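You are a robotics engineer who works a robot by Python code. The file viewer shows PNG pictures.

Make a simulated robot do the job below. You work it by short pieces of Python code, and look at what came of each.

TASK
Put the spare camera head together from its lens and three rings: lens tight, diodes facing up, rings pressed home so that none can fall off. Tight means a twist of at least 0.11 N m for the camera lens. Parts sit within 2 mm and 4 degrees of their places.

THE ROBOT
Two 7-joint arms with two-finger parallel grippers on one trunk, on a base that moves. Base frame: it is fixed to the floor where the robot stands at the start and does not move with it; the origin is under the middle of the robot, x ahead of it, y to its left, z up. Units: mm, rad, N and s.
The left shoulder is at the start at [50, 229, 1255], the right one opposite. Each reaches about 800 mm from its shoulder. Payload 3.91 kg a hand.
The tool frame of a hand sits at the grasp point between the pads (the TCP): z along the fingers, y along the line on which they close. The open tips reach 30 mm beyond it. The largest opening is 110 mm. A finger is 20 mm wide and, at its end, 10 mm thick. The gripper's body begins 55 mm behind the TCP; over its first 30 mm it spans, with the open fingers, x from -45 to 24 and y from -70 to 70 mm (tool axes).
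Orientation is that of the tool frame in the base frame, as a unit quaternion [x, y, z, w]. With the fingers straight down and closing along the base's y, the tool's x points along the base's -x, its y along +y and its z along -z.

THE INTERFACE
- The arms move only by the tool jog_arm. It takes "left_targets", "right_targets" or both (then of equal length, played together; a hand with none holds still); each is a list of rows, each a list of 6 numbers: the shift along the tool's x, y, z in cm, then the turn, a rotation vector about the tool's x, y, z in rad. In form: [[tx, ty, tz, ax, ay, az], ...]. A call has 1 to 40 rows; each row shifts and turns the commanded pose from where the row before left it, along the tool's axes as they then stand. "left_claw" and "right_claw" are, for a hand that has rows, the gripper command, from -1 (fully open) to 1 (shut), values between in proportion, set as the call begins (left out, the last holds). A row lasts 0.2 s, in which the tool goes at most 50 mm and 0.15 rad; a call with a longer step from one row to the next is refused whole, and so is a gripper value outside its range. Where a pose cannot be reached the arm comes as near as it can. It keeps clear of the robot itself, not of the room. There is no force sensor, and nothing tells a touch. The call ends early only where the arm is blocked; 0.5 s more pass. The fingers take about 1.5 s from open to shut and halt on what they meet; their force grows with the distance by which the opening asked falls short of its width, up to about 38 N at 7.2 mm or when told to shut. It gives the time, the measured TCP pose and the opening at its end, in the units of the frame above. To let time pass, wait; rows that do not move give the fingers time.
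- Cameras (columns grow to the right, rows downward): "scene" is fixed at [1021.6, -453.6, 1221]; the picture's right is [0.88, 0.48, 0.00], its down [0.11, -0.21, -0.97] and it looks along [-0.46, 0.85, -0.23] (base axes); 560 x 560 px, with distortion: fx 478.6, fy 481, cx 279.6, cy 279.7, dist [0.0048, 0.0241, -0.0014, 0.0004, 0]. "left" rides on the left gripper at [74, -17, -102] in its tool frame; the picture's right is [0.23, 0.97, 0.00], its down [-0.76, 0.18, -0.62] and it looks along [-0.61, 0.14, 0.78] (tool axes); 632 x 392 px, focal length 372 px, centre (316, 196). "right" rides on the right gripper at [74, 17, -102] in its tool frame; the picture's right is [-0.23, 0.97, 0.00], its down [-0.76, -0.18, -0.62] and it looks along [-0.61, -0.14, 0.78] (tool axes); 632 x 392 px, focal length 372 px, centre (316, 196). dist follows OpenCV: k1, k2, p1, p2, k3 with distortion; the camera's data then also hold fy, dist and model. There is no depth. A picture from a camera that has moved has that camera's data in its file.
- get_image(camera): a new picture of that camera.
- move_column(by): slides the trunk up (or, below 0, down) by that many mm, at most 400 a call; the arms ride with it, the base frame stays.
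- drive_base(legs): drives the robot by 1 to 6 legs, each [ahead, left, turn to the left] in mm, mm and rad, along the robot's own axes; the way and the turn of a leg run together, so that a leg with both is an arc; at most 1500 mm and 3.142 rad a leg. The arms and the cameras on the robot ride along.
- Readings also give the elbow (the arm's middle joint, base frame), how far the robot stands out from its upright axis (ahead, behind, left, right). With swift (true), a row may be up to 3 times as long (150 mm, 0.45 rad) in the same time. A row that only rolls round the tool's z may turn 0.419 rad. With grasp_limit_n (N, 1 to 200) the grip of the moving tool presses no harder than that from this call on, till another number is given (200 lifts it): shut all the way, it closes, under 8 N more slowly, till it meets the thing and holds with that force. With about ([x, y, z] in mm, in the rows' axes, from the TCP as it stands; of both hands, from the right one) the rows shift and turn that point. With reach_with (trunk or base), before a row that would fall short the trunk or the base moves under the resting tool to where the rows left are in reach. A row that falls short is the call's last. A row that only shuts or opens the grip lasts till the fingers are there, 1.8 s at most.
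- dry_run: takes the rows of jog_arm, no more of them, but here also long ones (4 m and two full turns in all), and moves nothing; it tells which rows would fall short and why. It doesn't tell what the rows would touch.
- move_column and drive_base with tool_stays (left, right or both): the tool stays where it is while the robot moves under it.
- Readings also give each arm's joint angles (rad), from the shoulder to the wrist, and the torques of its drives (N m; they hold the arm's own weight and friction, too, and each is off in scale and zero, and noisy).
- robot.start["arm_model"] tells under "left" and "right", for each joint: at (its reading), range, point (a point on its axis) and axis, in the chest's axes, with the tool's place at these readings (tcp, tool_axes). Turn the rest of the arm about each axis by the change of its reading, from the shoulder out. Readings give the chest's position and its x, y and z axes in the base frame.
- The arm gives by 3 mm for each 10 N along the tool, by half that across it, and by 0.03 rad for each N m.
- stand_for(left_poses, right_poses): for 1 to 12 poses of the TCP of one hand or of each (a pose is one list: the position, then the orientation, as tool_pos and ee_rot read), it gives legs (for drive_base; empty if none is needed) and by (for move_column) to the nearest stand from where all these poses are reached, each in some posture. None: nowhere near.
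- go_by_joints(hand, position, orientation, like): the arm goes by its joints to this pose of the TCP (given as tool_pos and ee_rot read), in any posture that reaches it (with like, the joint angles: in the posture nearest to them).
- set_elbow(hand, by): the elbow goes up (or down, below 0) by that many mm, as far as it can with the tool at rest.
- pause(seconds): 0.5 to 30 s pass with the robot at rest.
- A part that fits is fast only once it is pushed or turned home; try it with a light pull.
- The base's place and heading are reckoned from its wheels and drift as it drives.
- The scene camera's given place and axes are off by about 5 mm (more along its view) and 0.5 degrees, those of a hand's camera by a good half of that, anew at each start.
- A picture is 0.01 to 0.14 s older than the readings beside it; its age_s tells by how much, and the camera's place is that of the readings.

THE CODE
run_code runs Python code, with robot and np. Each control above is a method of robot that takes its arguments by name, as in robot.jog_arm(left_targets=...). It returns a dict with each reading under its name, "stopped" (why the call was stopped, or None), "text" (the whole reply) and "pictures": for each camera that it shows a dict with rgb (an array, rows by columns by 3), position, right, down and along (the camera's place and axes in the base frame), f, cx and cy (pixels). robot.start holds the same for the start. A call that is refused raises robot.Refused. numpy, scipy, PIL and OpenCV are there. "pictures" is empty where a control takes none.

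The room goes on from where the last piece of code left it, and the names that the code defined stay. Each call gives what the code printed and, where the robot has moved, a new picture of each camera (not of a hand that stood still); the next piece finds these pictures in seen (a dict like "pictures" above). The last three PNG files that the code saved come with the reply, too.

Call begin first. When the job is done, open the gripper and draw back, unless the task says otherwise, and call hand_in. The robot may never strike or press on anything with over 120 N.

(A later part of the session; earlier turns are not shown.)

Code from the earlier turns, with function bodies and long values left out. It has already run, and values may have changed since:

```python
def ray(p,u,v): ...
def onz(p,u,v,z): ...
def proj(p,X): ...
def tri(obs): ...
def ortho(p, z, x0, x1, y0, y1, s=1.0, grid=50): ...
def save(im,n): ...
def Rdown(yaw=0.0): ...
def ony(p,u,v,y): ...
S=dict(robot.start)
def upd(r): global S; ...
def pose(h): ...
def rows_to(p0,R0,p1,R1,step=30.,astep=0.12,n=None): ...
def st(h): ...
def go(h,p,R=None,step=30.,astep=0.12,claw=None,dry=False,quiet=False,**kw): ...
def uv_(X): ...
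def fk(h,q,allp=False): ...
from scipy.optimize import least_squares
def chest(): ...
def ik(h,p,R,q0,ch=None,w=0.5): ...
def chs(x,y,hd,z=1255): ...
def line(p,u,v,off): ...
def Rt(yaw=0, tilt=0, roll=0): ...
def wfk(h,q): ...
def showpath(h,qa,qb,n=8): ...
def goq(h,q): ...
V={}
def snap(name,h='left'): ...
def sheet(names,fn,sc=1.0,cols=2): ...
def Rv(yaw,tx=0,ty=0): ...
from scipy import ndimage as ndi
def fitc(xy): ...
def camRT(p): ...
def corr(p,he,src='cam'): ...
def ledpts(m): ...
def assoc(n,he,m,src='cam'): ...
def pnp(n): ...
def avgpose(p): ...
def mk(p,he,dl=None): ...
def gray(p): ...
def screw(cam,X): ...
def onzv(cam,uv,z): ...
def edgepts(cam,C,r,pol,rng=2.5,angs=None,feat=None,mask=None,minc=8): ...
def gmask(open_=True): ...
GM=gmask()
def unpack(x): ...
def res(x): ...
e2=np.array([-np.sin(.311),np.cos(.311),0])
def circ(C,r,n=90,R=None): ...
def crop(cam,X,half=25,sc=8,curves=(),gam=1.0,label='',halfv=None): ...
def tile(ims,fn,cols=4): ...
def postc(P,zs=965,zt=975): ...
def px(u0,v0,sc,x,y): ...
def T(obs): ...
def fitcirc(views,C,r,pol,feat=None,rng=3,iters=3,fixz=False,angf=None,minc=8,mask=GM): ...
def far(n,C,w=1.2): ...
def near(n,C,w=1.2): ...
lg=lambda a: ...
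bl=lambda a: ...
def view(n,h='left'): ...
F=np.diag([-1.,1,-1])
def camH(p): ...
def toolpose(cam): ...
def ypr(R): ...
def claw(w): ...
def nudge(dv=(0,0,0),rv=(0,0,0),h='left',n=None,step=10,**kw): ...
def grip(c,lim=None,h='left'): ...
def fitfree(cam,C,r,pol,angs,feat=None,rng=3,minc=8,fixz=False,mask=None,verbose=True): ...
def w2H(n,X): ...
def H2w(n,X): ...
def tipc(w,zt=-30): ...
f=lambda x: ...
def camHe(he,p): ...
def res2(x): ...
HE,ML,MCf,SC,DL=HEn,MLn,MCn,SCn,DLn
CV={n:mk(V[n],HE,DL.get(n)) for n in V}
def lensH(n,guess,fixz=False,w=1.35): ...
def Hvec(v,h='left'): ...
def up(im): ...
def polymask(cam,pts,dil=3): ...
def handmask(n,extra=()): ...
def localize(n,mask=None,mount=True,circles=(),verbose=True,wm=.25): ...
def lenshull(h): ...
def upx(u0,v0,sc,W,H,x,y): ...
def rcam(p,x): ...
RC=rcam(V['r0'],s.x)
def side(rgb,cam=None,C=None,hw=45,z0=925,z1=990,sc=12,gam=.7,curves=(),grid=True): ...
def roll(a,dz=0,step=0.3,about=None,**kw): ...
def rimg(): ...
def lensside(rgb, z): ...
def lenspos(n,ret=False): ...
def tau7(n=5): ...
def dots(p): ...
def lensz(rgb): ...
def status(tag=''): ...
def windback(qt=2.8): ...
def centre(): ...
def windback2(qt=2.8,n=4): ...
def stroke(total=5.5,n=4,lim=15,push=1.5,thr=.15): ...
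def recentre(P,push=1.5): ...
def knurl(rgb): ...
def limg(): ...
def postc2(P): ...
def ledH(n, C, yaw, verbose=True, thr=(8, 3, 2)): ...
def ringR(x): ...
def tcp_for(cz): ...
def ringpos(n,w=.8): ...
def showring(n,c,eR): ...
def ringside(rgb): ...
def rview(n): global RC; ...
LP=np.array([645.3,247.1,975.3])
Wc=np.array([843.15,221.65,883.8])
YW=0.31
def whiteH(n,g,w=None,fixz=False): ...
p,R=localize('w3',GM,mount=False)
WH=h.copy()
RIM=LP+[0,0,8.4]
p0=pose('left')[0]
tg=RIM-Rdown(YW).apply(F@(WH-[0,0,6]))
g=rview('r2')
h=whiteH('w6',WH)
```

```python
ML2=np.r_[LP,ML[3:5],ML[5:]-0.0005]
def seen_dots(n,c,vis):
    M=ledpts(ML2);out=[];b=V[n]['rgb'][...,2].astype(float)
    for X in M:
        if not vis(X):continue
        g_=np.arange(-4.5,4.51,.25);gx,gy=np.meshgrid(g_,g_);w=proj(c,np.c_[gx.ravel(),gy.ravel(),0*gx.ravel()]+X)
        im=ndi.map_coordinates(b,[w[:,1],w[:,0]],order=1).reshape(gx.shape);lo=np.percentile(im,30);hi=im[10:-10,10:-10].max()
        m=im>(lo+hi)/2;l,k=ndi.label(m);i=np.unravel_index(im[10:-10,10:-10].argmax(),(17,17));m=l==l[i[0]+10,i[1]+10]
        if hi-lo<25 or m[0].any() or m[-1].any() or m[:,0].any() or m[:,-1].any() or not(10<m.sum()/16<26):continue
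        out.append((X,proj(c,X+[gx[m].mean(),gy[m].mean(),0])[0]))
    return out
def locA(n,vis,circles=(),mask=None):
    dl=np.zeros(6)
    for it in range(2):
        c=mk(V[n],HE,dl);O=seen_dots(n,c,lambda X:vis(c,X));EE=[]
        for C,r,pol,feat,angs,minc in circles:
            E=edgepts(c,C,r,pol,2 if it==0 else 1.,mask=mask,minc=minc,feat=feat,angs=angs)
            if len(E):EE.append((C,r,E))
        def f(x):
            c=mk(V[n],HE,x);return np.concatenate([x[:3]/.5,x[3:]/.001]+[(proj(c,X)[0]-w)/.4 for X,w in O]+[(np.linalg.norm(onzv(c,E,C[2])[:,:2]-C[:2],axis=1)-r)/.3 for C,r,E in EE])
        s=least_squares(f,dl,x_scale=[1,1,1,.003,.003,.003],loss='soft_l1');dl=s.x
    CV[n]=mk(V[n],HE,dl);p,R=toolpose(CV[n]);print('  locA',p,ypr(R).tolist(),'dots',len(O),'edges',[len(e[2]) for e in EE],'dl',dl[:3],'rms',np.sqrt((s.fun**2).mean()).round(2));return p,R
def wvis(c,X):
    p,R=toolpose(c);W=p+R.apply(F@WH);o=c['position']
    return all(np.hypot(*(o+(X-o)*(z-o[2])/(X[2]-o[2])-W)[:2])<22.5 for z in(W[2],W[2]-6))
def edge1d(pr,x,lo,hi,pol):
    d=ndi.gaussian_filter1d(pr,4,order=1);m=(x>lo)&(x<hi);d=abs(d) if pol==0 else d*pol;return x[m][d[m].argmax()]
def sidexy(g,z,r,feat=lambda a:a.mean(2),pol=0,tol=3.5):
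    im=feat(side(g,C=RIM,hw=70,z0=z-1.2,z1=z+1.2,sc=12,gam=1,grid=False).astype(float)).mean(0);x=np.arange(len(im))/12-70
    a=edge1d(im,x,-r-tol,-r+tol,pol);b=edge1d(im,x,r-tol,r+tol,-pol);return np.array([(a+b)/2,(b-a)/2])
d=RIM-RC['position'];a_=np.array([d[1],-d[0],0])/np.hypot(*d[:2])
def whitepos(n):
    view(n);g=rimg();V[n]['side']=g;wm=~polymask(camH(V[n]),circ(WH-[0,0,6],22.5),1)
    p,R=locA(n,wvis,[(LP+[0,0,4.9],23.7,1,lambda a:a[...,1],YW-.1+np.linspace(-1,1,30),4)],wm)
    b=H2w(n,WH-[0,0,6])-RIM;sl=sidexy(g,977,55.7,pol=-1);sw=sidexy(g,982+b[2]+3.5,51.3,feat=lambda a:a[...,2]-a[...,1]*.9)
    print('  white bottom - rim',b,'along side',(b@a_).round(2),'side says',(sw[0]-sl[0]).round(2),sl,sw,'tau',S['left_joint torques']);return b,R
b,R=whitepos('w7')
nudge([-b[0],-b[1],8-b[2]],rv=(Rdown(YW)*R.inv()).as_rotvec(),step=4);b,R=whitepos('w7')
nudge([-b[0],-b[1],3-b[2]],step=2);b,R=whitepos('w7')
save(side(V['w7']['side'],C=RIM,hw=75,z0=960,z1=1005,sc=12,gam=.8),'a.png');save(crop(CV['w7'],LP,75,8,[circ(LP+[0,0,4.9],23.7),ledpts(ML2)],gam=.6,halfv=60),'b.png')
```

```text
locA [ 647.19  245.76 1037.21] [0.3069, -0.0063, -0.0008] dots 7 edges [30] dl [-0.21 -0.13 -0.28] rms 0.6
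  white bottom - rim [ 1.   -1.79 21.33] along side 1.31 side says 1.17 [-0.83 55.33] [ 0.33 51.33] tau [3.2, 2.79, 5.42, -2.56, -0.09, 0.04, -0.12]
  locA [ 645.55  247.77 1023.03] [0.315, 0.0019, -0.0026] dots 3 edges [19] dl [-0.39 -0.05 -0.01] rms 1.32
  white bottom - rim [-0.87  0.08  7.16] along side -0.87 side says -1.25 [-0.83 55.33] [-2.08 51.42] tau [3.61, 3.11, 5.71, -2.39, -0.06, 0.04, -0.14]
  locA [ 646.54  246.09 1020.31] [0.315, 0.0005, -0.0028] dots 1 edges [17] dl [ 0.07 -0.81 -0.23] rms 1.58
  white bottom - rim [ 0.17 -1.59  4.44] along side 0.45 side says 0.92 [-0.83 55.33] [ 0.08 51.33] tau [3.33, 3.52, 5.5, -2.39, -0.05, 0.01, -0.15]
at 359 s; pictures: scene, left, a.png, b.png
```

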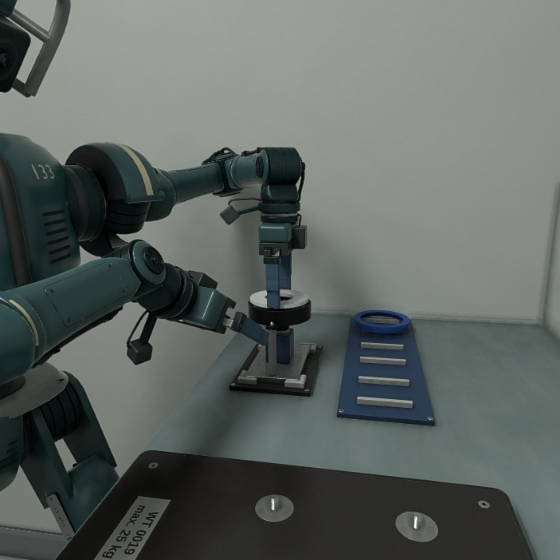

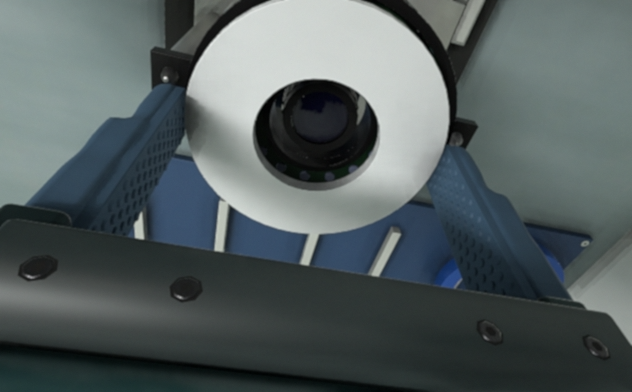

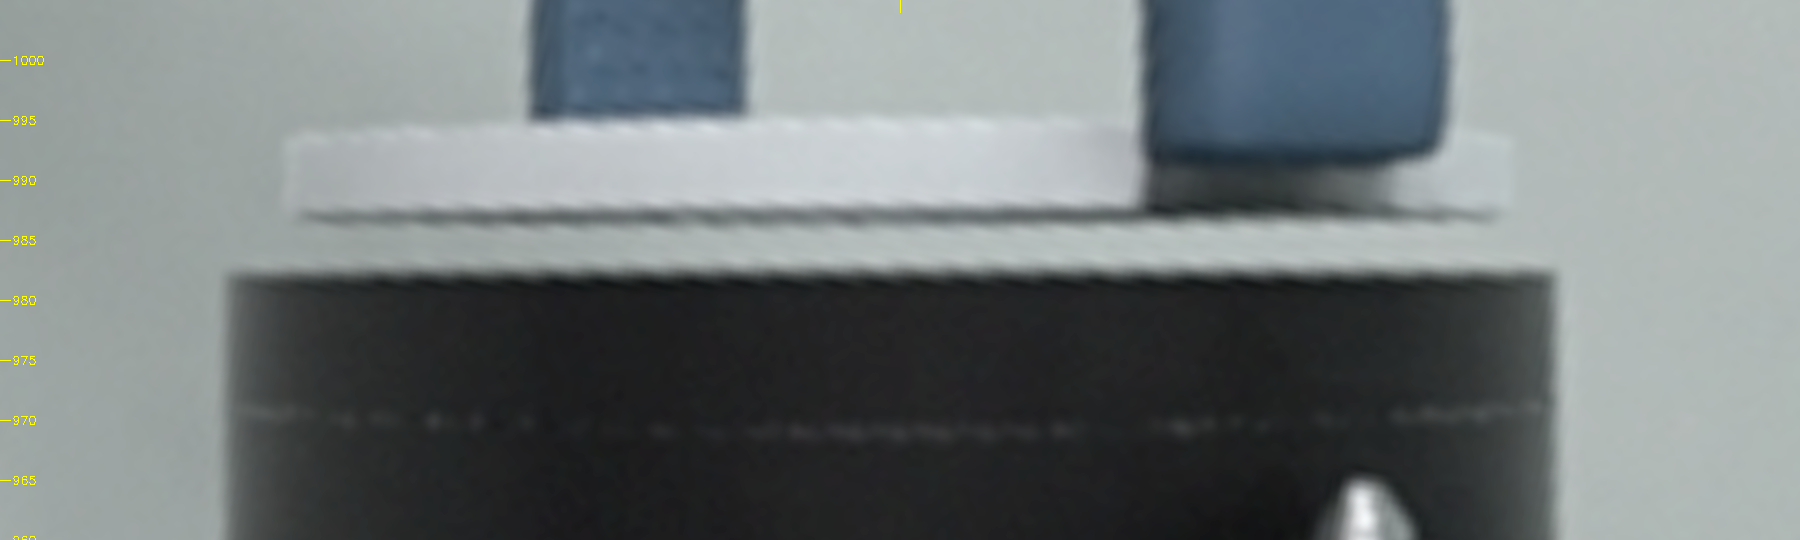

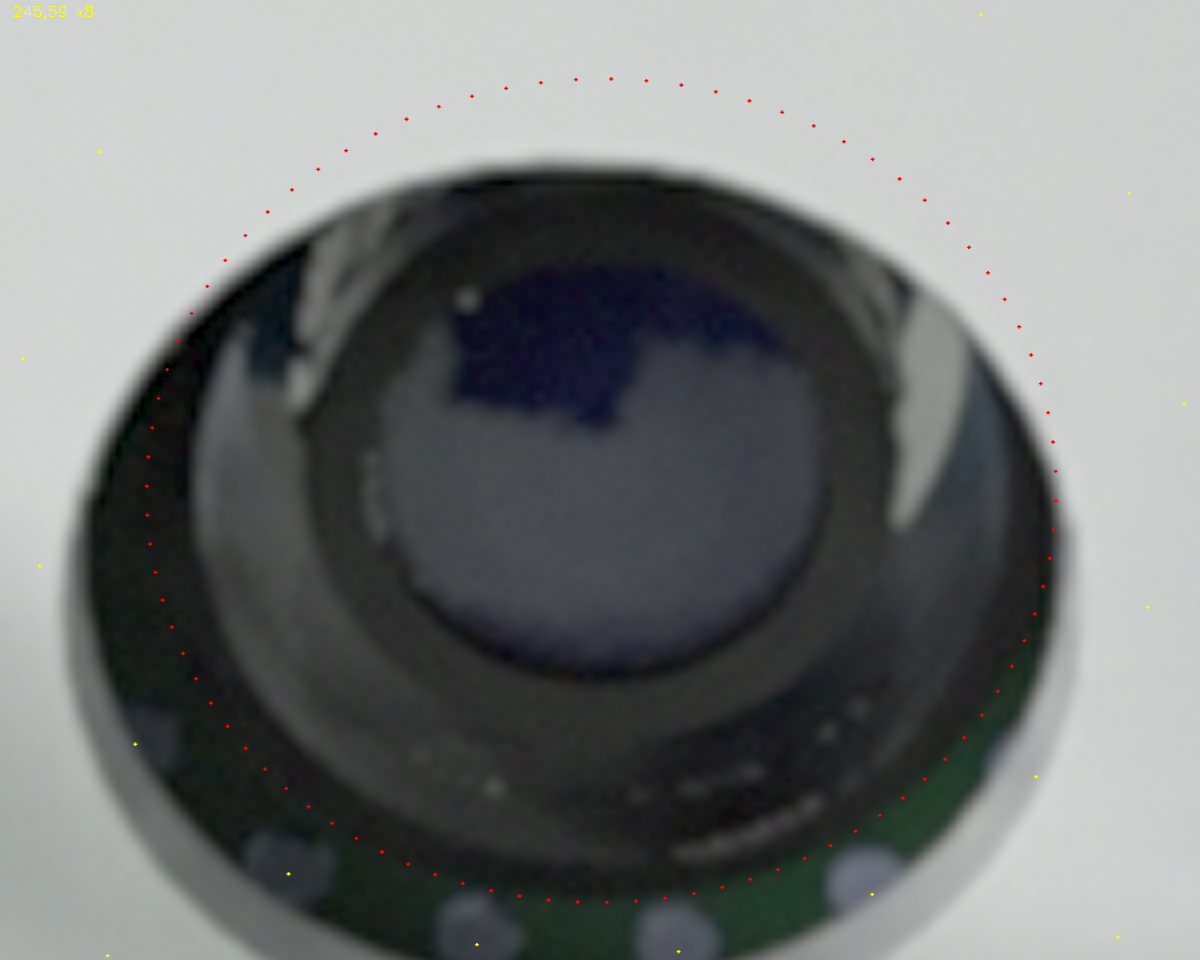

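```python
def whitepos(n):
    view(n);g=rimg();V[n]['side']=g;wm=~polymask(camH(V[n]),circ(WH-[0,0,3],23),1)
    lat=np.r_[YW+np.pi/2-.25+np.linspace(-.45,.3,15),YW-np.pi/2-.2+np.linspace(-.2,.55,15)]
    hm=handmask(n)|polymask(camH(V[n]),np.r_[circ(WH,51.5),circ(WH-[0,0,6],51.5)],1)
    p,R=locA(n,wvis,[(LP+[0,0,4.9],20.7,-1,lg,lat,3)],wm)
    b=H2w(n,WH-[0,0,6])-RIM;sl=sidexy(g,977,55.7,pol=-1);sw=sidexy(g,982+max(b[2],-1)+3.5,51.3,feat=lambda a:a[...,2]-a[...,1]*.9)
    sx=sw[0]-sl[0];ly=b@e2
    bb=np.linalg.solve([a_[:2],e2[:2]],[(2*sx+b@a_)/3,ly])
    print('  white bottom - rim',b,'along side',(b@a_).round(2),'side says',sx.round(2),sw,'fused',bb,'tau',S['left_joint torques']);return np.r_[bb,b[2]],R
b,R=whitepos('w7')
for i in range(4):
    nudge([-.8*b[0],-.8*b[1],1.5-b[2]],step=1.5);b,R=whitepos('w7')
    if np.hypot(*b[:2])<.35:break
save(side(V['w7']['side'],C=RIM,hw=75,z0=960,z1=1005,sc=12,gam=.8),'a.png');save(crop(CV['w7'],LP,75,8,[circ(LP+[0,0,4.9],20.7),ledpts(ML2)],gam=.6,halfv=60),'b.png')
```

```text
locA [ 648.29  247.21 1016.65] [0.3151, 0.0002, -0.0027] dots 1 edges [30] dl [ 1.8   0.28 -3.97] rms 1.99
  white bottom - rim [ 1.93 -0.47  0.77] along side 1.98 side says 0.83 [ 0. 49.] fused [ 1.1  -0.73] tau [3.33, 3.07, 5.51, -2.3, -0.05, 0.04, -0.17]
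  locA [ 647.83  248.09 1017.09] [0.3152, 0.001, -0.0034] dots 1 edges [22] dl [ 0.9   0.05 -3.4 ] rms 1.94
  white bottom - rim [1.45 0.38 1.22] along side 1.35 side says -0.42 [-1.21 52.96] fused [ 0.17 -0.03] tau [3.04, 3.27, 5.62, -2.16, -0.05, 0.04, -0.15]
at 360 s; pictures: scene, a.png, b.png
```

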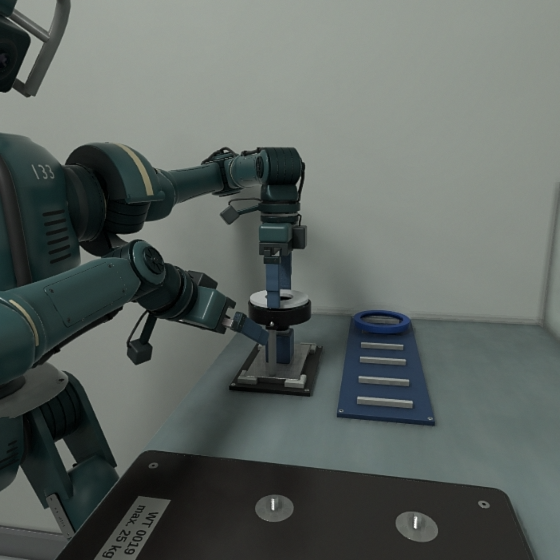

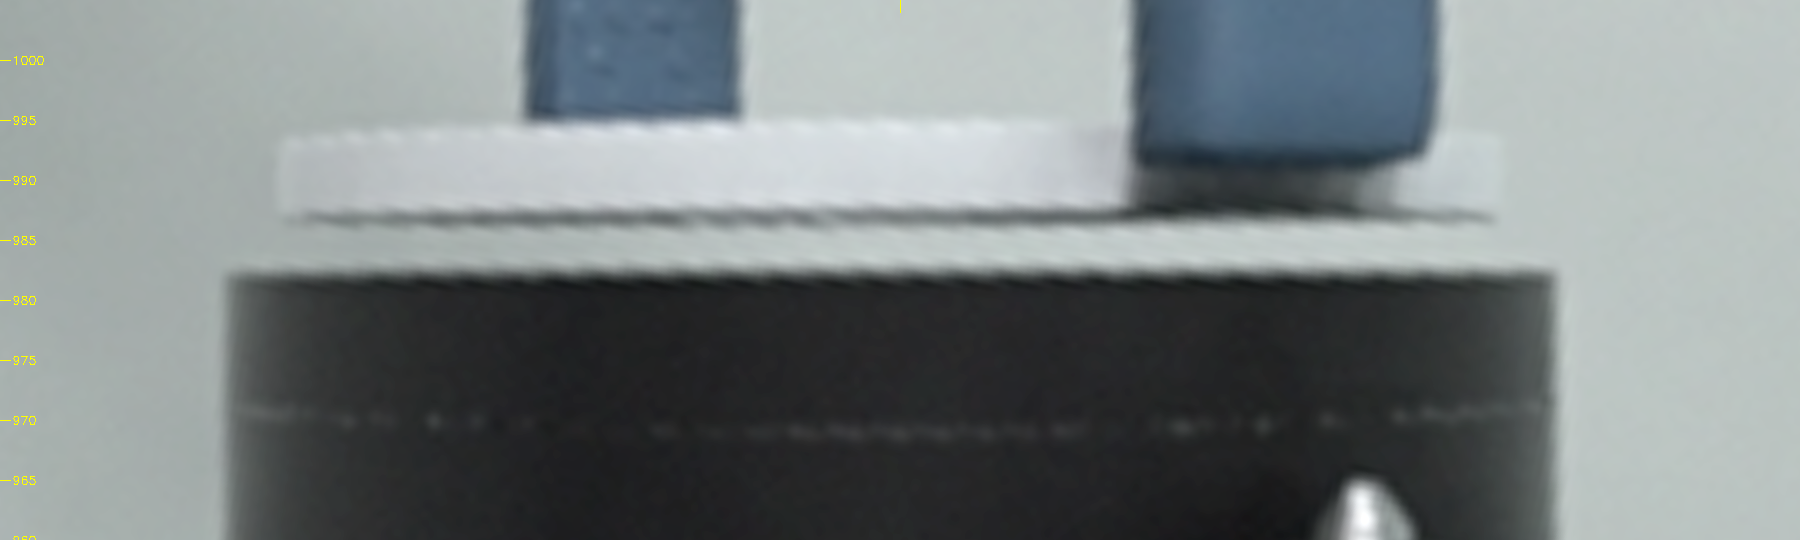

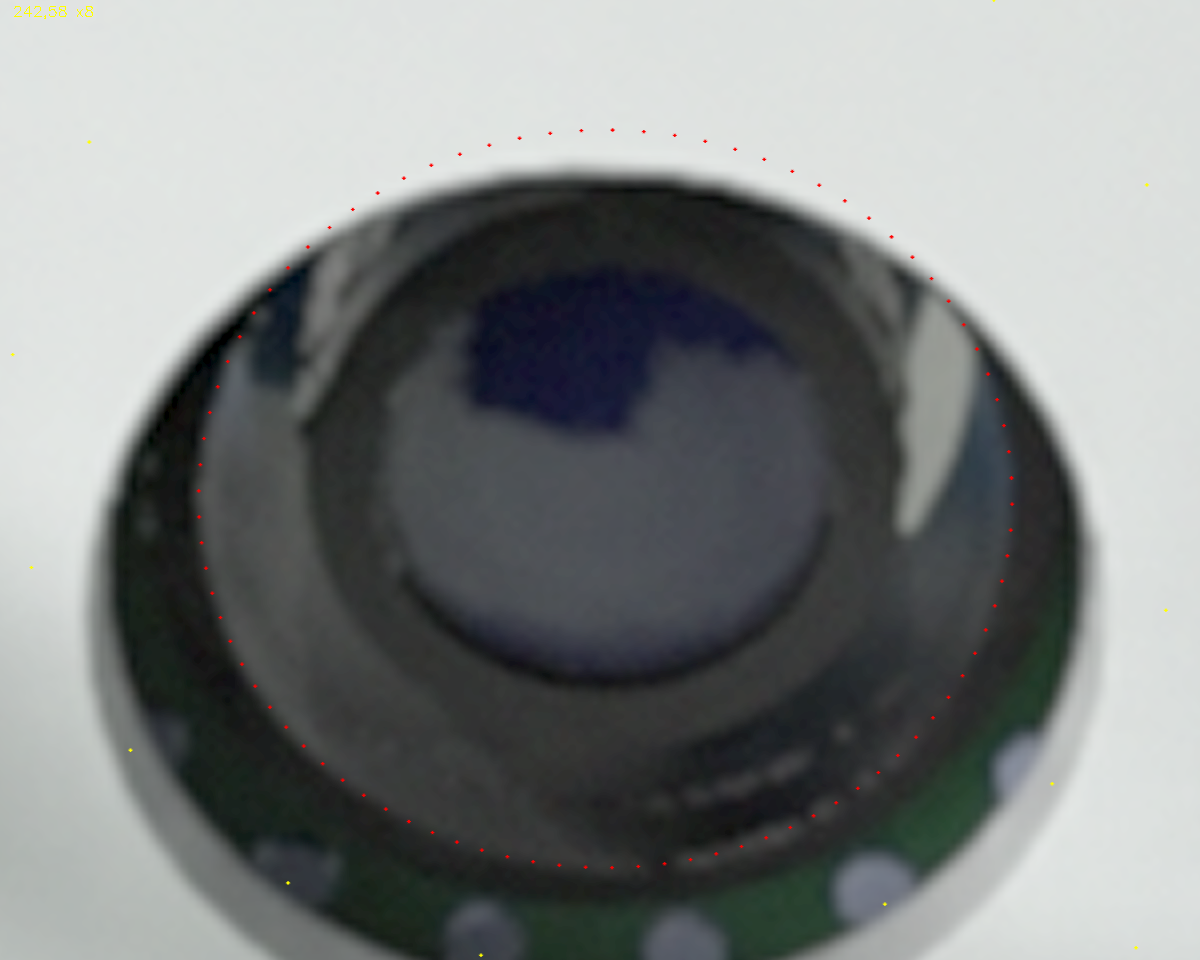

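```python
def whitez(g):
    # height of the near finger's tip above the rim's top, from the side view
    im=side(g,C=RIM,hw=70,z0=976,z1=1000,sc=12,gam=1,grid=False).astype(float);col=(im[...,2]-im[...,0])[:,int((70+28)*12):int((70+38)*12)].mean(1)
    d=ndi.gaussian_filter1d(col,4,order=1);return 1000-d.argmin()/12
def whitepos(n):
    view(n);g=rimg();V[n]['side']=g;wm=~polymask(camH(V[n]),circ(WH-[0,0,3],23),1)
    lat=np.r_[YW+np.pi/2-.25+np.linspace(-.45,.3,15),YW-np.pi/2-.2+np.linspace(-.2,.55,15)]
    p,R=locA(n,wvis,[(LP+[0,0,4.9],20.28,-1,lg,lat,3)],wm)
    b=H2w(n,WH-[0,0,6])-RIM;sl=sidexy(g,977,55.7,pol=-1);zf=whitez(g);zb=(zf-992.3)/1.25+4.5
    sw=sidexy(g,982+zb+4,51.2,feat=lambda a:a[...,2]-a[...,1]*.9,tol=2.5)
    sx=sw[0]-sl[0];ly=b@e2
    bb=np.linalg.solve([a_[:2],e2[:2]],[sx,ly])
    print('  white bottom - rim',b,'side x',sx.round(2),sw,'finger z',round(zf,2),'gap',round(zb,2),'fused',bb,'tau',S['left_joint torques']);return np.r_[bb,zb],R
b,R=whitepos('w7');ims=[]
for i in range(4):
    nudge([-.7*b[0],-.7*b[1],max(-2,1.0-b[2])],step=1.5);b,R=whitepos('w7')
    if np.hypot(*b[:2])<.35 and b[2]<1.8:break
save(side(V['w7']['side'],C=RIM,hw=75,z0=960,z1=1005,sc=12,gam=.8),'a.png');save(crop(CV['w7'],LP,75,8,[circ(LP+[0,0,4.9],20.3),ledpts(ML2)],gam=.6,halfv=60),'b.png')
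```

```text
locA [ 649.06  248.8  1015.43] [0.3153, 0.0009, -0.0032] dots 1 edges [17] dl [ 2.13  0.73 -5.08] rms 2.62
  white bottom - rim [ 2.68  1.1  -0.45] side x 0.08 [-0.71 51.38] finger z 992.0 gap 4.26 fused [0.14 0.29] tau [3.28, 3.1, 5.71, -2.37, -0.05, 0.04, -0.16]
  locA [ 648.37  248.56 1012.8 ] [0.3156, 0.0017, -0.0026] dots 0 edges [30] dl [ 1.69  1.24 -6.38] rms 2.3
  white bottom - rim [ 1.96  0.87 -3.08] side x 1.29 [ 0.5 50. ] finger z 989.75 gap 2.46 fused [1.44 0.71] tau [3.27, 3.05, 5.32, -2.32, -0.06, 0.04, -0.14]
  locA [ 648.31  248.51 1011.69] [0.3149, 0.0023, -0.0029] dots 0 edges [30] dl [ 2.77  0.97 -5.67] rms 2.21
  white bottom - rim [ 1.89  0.81 -4.19] side x 0.67 [-0.17 51.83] finger z 988.33 gap 1.33 fused [0.76 0.45] tau [3.31, 3.56, 5.75, -2.34, -0.08, 0.02, -0.16]
  locA [ 647.31  247.96 1010.72] [0.3168, 0.0015, -0.0016] dots 0 edges [30] dl [ 1.45  1.87 -6.19] rms 2.31
  white bottom - rim [ 0.9   0.3  -5.15] side x -1.0 [-1.79 50.88] finger z 986.92 gap 0.19 fused [-1.08 -0.34] tau [3.2, 3.17, 5.61, -2.31, -0.05, 0.01, -0.17]
  locA [ 647.55  248.16 1011.51] [0.3165, 0.0019, -0.0022] dots 0 edges [30] dl [ 1.59  1.25 -6.31] rms 2.3
  white bottom - rim [ 1.13  0.47 -4.37] side x 0.25 [-0.58 50.25] finger z 988.0 gap 1.06 fused [0.29 0.21] tau [3.12, 2.83, 5.44, -2.13, -0.06, 0.05, -0.12]
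at 365 s; pictures: scene, left, a.png, b.png
```

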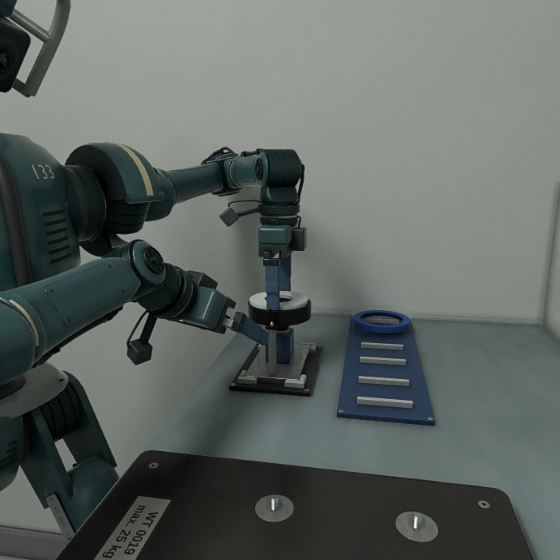

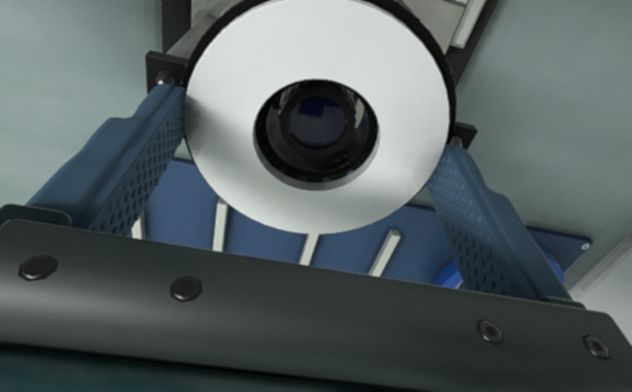

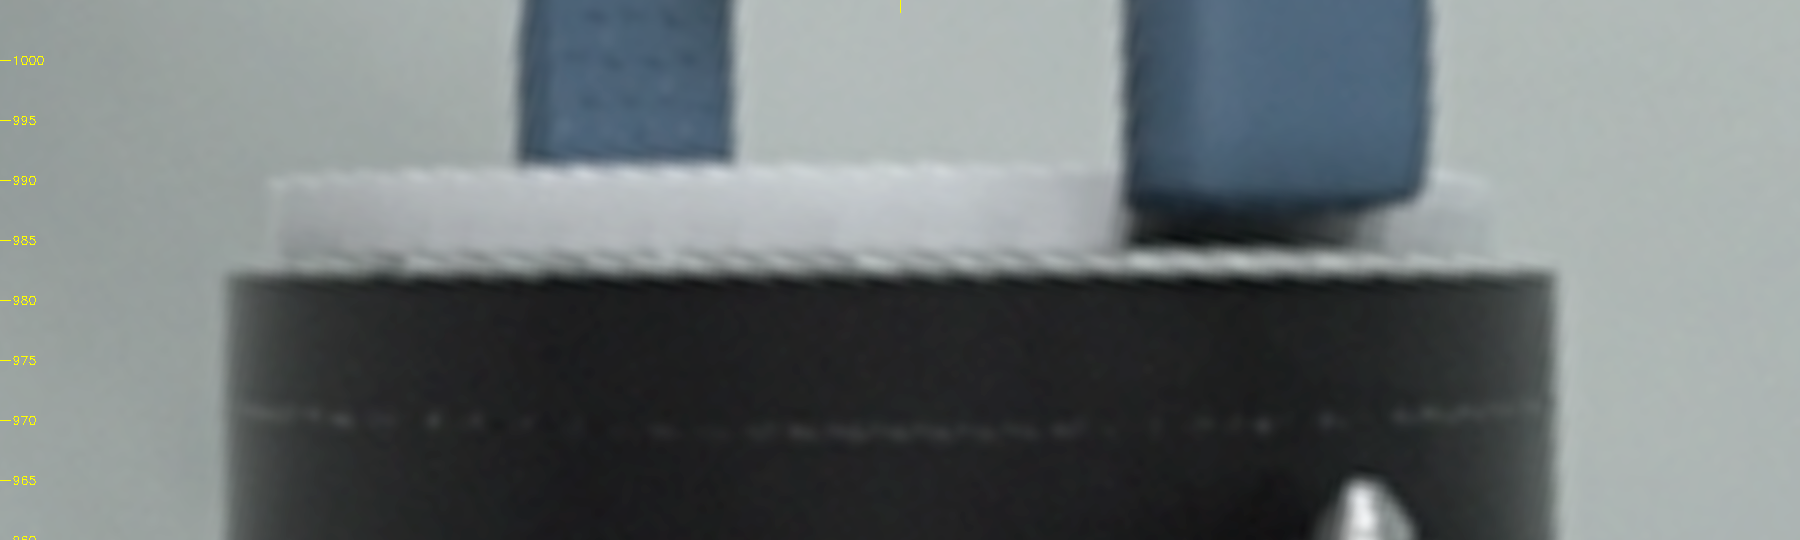

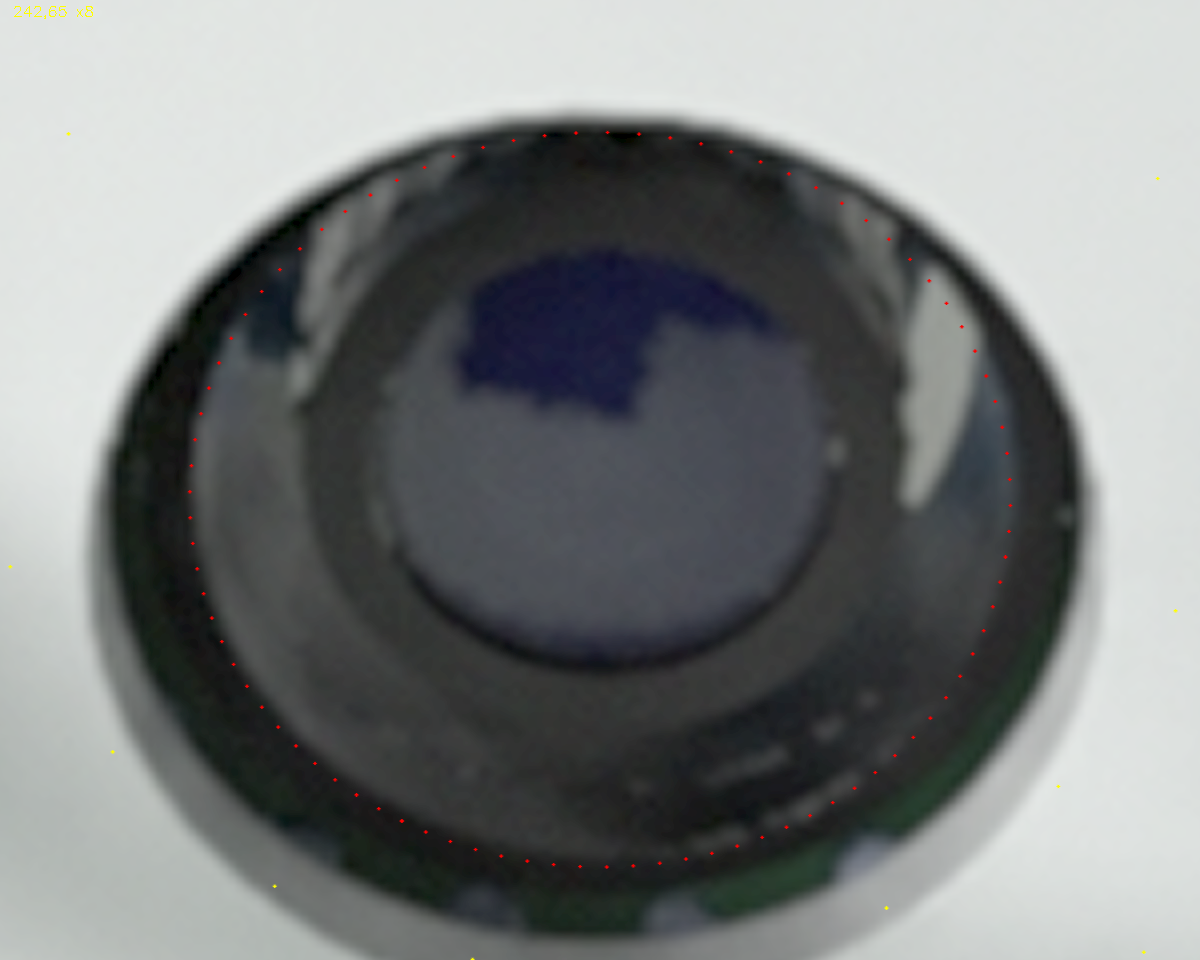

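```python
def fingx(g):
    im=side(g,C=RIM,hw=70,z0=996,z1=1002,sc=12,gam=1,grid=False).astype(float).mean((0,2));x=np.arange(len(im))/12-70
    return np.array([edge1d(im,x,-35,-27,-1),edge1d(im,x,-18,-9,1),edge1d(im,x,15,24,-1),edge1d(im,x,40,49,1)])
F0=np.array([528,740,1135,1437])/12-75
def laty(n):
    c=camH(V[n]);z=w2H(n,LP+[0,0,4.9])[2];out=[]
    for s_ in(1,-1):
        E=edgepts(c,[WH[0],WH[1],z],20.9,-1,2.2,angs=s_*np.pi/2+np.linspace(-.25,.25,9)-s_*.2,feat=lg,minc=2);P=onzv(c,E,z)
        out.append(s_*np.median(np.linalg.norm(P[:,:2]-WH[:2],axis=1)))
    return -(out[0]+out[1])/2,(out[0]-out[1])/2
def wp2(n='w7'):
    view(n);g=rimg();V[n]['side']=g;fx=(fingx(g)-F0)*[1.17,1.17,.82,.82];sx=fx.mean()-(sidexy(g,977,55.7,pol=-1)[0]+.8);ly,rr=laty(n);zb=(whitez(g)-992.3)/1.25+4.5
    bb=np.linalg.solve([a_[:2],e2[:2]],[sx,ly]);print('  side x',round(sx,2),'lat y',round(ly,2),round(rr,2),'gap',round(zb,2),'tau',S['left_joint torques'],pose('left')[0]);return np.r_[bb,zb]
b=wp2()
for i in range(4):
    if np.hypot(*b[:2])<.3:break
    nudge([-.7*b[0],-.7*b[1],0],step=1.5);b=wp2()
nudge([0,0,-(b[2]+1.2)],step=.8);b=wp2();whiteH('w7',WH)
save(side(V['w7']['side'],C=RIM,hw=75,z0=960,z1=1005,sc=12,gam=.8),'a.png')
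```

```text
side x -0.71 lat y -0.8 21.6 gap 1.06 tau [2.99, 3.13, 5.65, -2.22, -0.06, 0.03, -0.13] [ 645.9  247.8 1016.5]
  side x -0.64 lat y 0.4 21.5 gap 0.86 tau [3.32, 3.27, 5.56, -2.17, -0.08, 0.02, -0.16] [ 645.8  247.7 1017.2]
  side x 0.77 lat y -0.4 21.3 gap 0.79 tau [3.3, 3.73, 5.6, -2.03, -0.09, 0.03, -0.16] [ 646.7  248.2 1017. ]
  side x -0.58 lat y 0.25 21.65 gap 0.66 tau [3.29, 2.86, 5.62, -2.31, -0.03, 0.03, -0.15] [ 645.8  248.8 1016.4]
  side x 0.8 lat y -0.45 21.35 gap 0.59 tau [3.07, 3.82, 5.52, -2.08, -0.05, 0.04, -0.15] [ 646.2  248.9 1017.1]
  side x -0.71 lat y 0.05 21.45 gap -0.41 tau [3.15, 2.63, 5.63, -2.36, -0.06, 0.03, -0.14] [ 645.3  247.5 1015.2]
  whiteH [ -1.14  -0.18 -26.15] 34 80 0.17
at 371 s; pictures: scene, a.png
```

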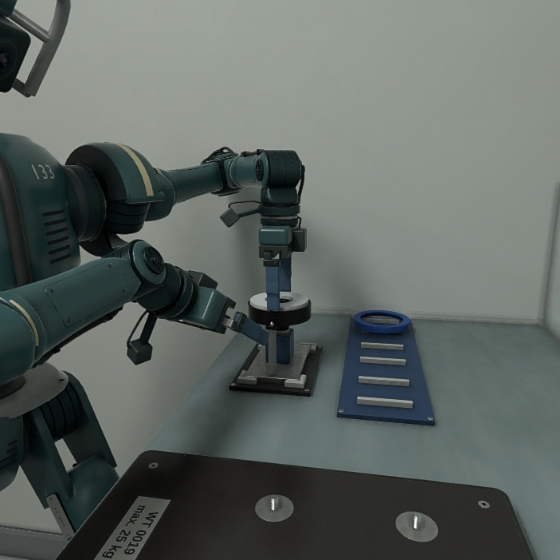

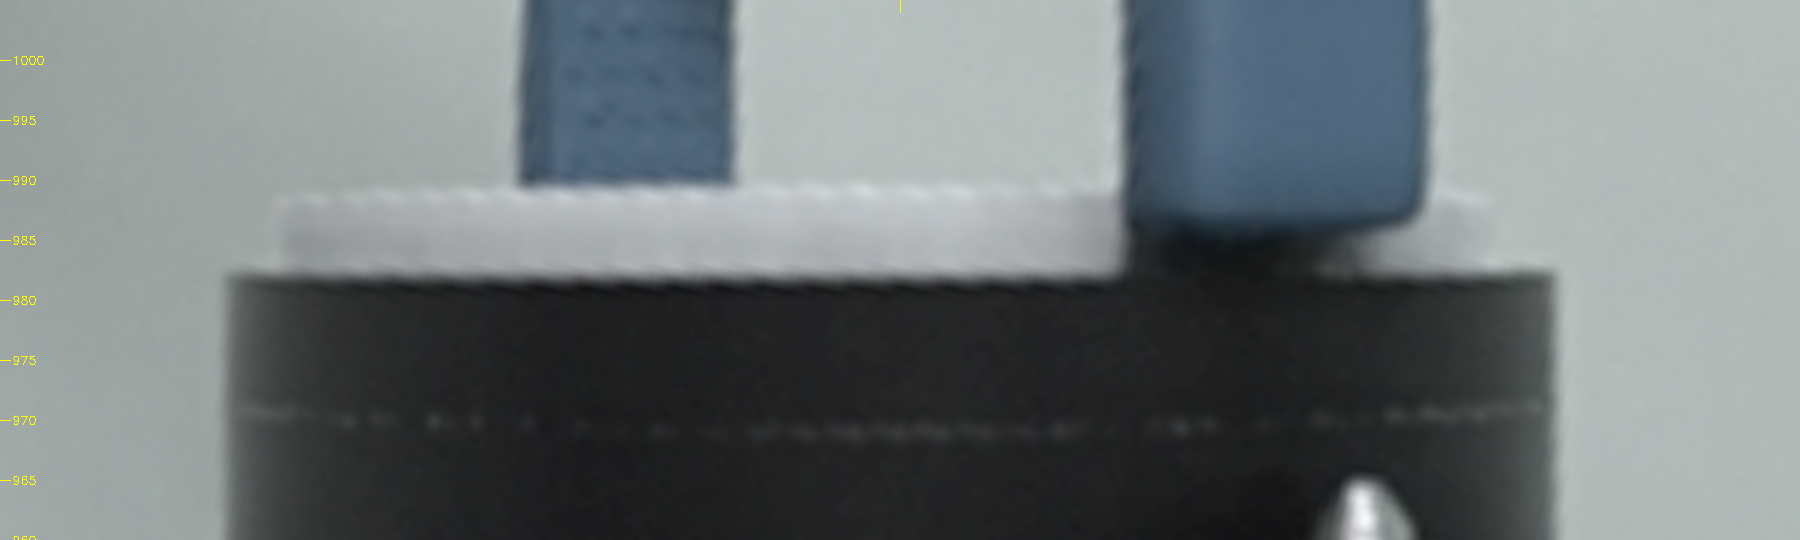

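```python
ims=[]
for i in range(2):
    nudge(a_*(0.2 if i==0 else 0)+[0,0,-1.0],step=.6);b=wp2();whiteH('w7',WH);ims.append(side(V['w7']['side'],C=RIM,hw=75,z0=970,z1=1005,sc=12,gam=.8))
tile(ims,'a.png',1)
```

```text
side x -0.29 lat y -0.45 21.55 gap -1.54 tau [2.82, 3.08, 5.72, -2.51, -0.11, -0.05, -0.09] [ 646.3  249.  1014.1]
  whiteH [ -1.15  -0.15 -26.16] 35 80 0.2
  side x -0.07 lat y -0.42 21.33 gap -1.54 tau [3.18, 3.33, 5.63, -2.15, -0.08, 0.04, -0.15] [ 646.   249.1 1014. ]
  whiteH [ -1.14  -0.13 -26.17] 35 80 0.18
at 373 s; pictures: scene, a.png
```

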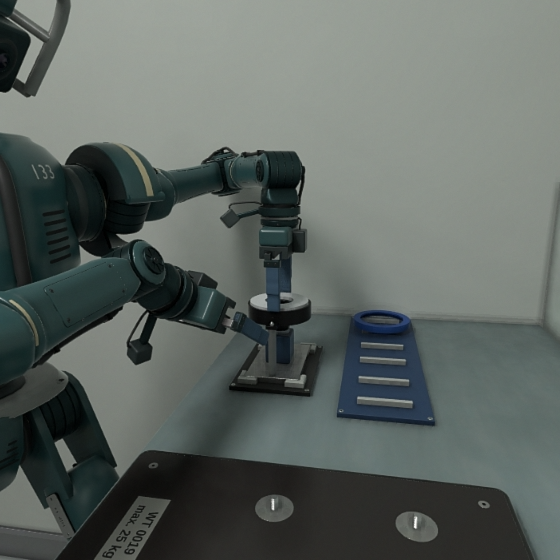

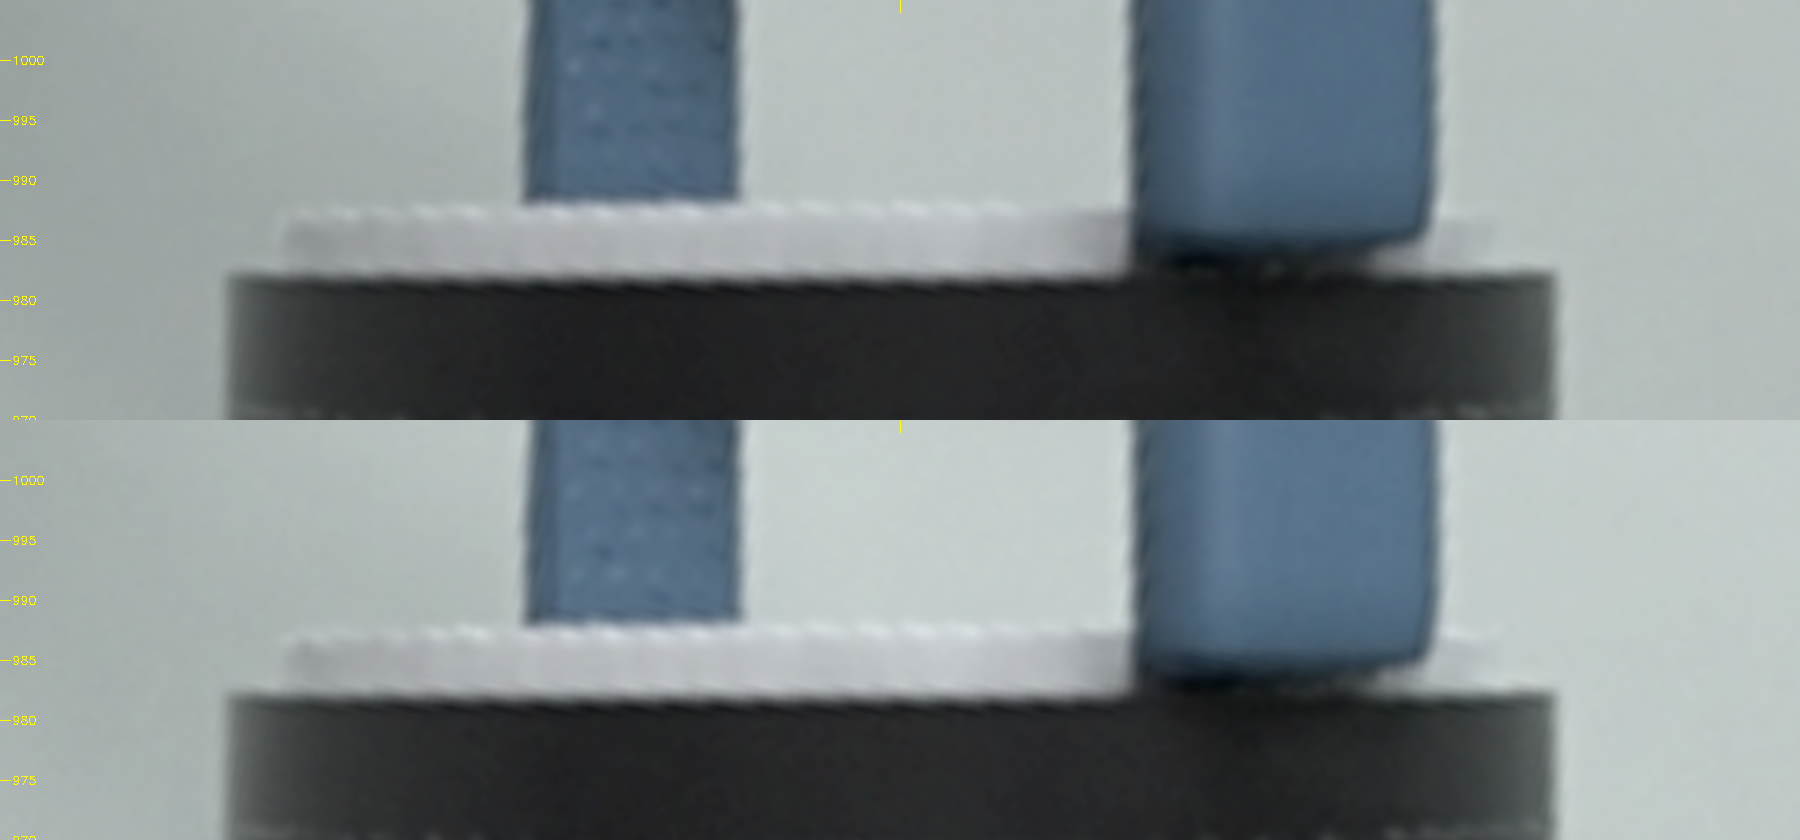

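```python
nudge([0,0,-1.0],step=.6);b=wp2();ims=[side(V['w7']['side'],C=RIM,hw=75,z0=970,z1=1005,sc=12,gam=.8)]
print(grip(claw(107)));ims.append(side(rimg(),C=RIM,hw=75,z0=970,z1=1005,sc=12,gam=.8))
nudge([0,0,30],step=6);view('w8');ims.append(side(rimg(),C=RIM,hw=75,z0=970,z1=1005,sc=12,gam=.8))
tile(ims,'a.png',1)
h=whiteH('w8',w2H('w8',RIM-[0,0,1]));print(H2w('w8',h)-RIM)
save(crop(CV['w8'],RIM,150,5,[circ(RIM,55)],gam=.7,halfv=115),'b.png')
```

```text
side x 0.07 lat y -0.65 21.65 gap -2.74 tau [3.11, 3.42, 5.35, -2.24, -0.04, 0.07, -0.15] [ 646.2  248.  1013.5]
106.5
  whiteH [ -0.08  -1.09 -61.12] 46 80 0.1
[-0.21 -0.37 -2.15]
at 377 s; pictures: scene, left, a.png, b.png
```

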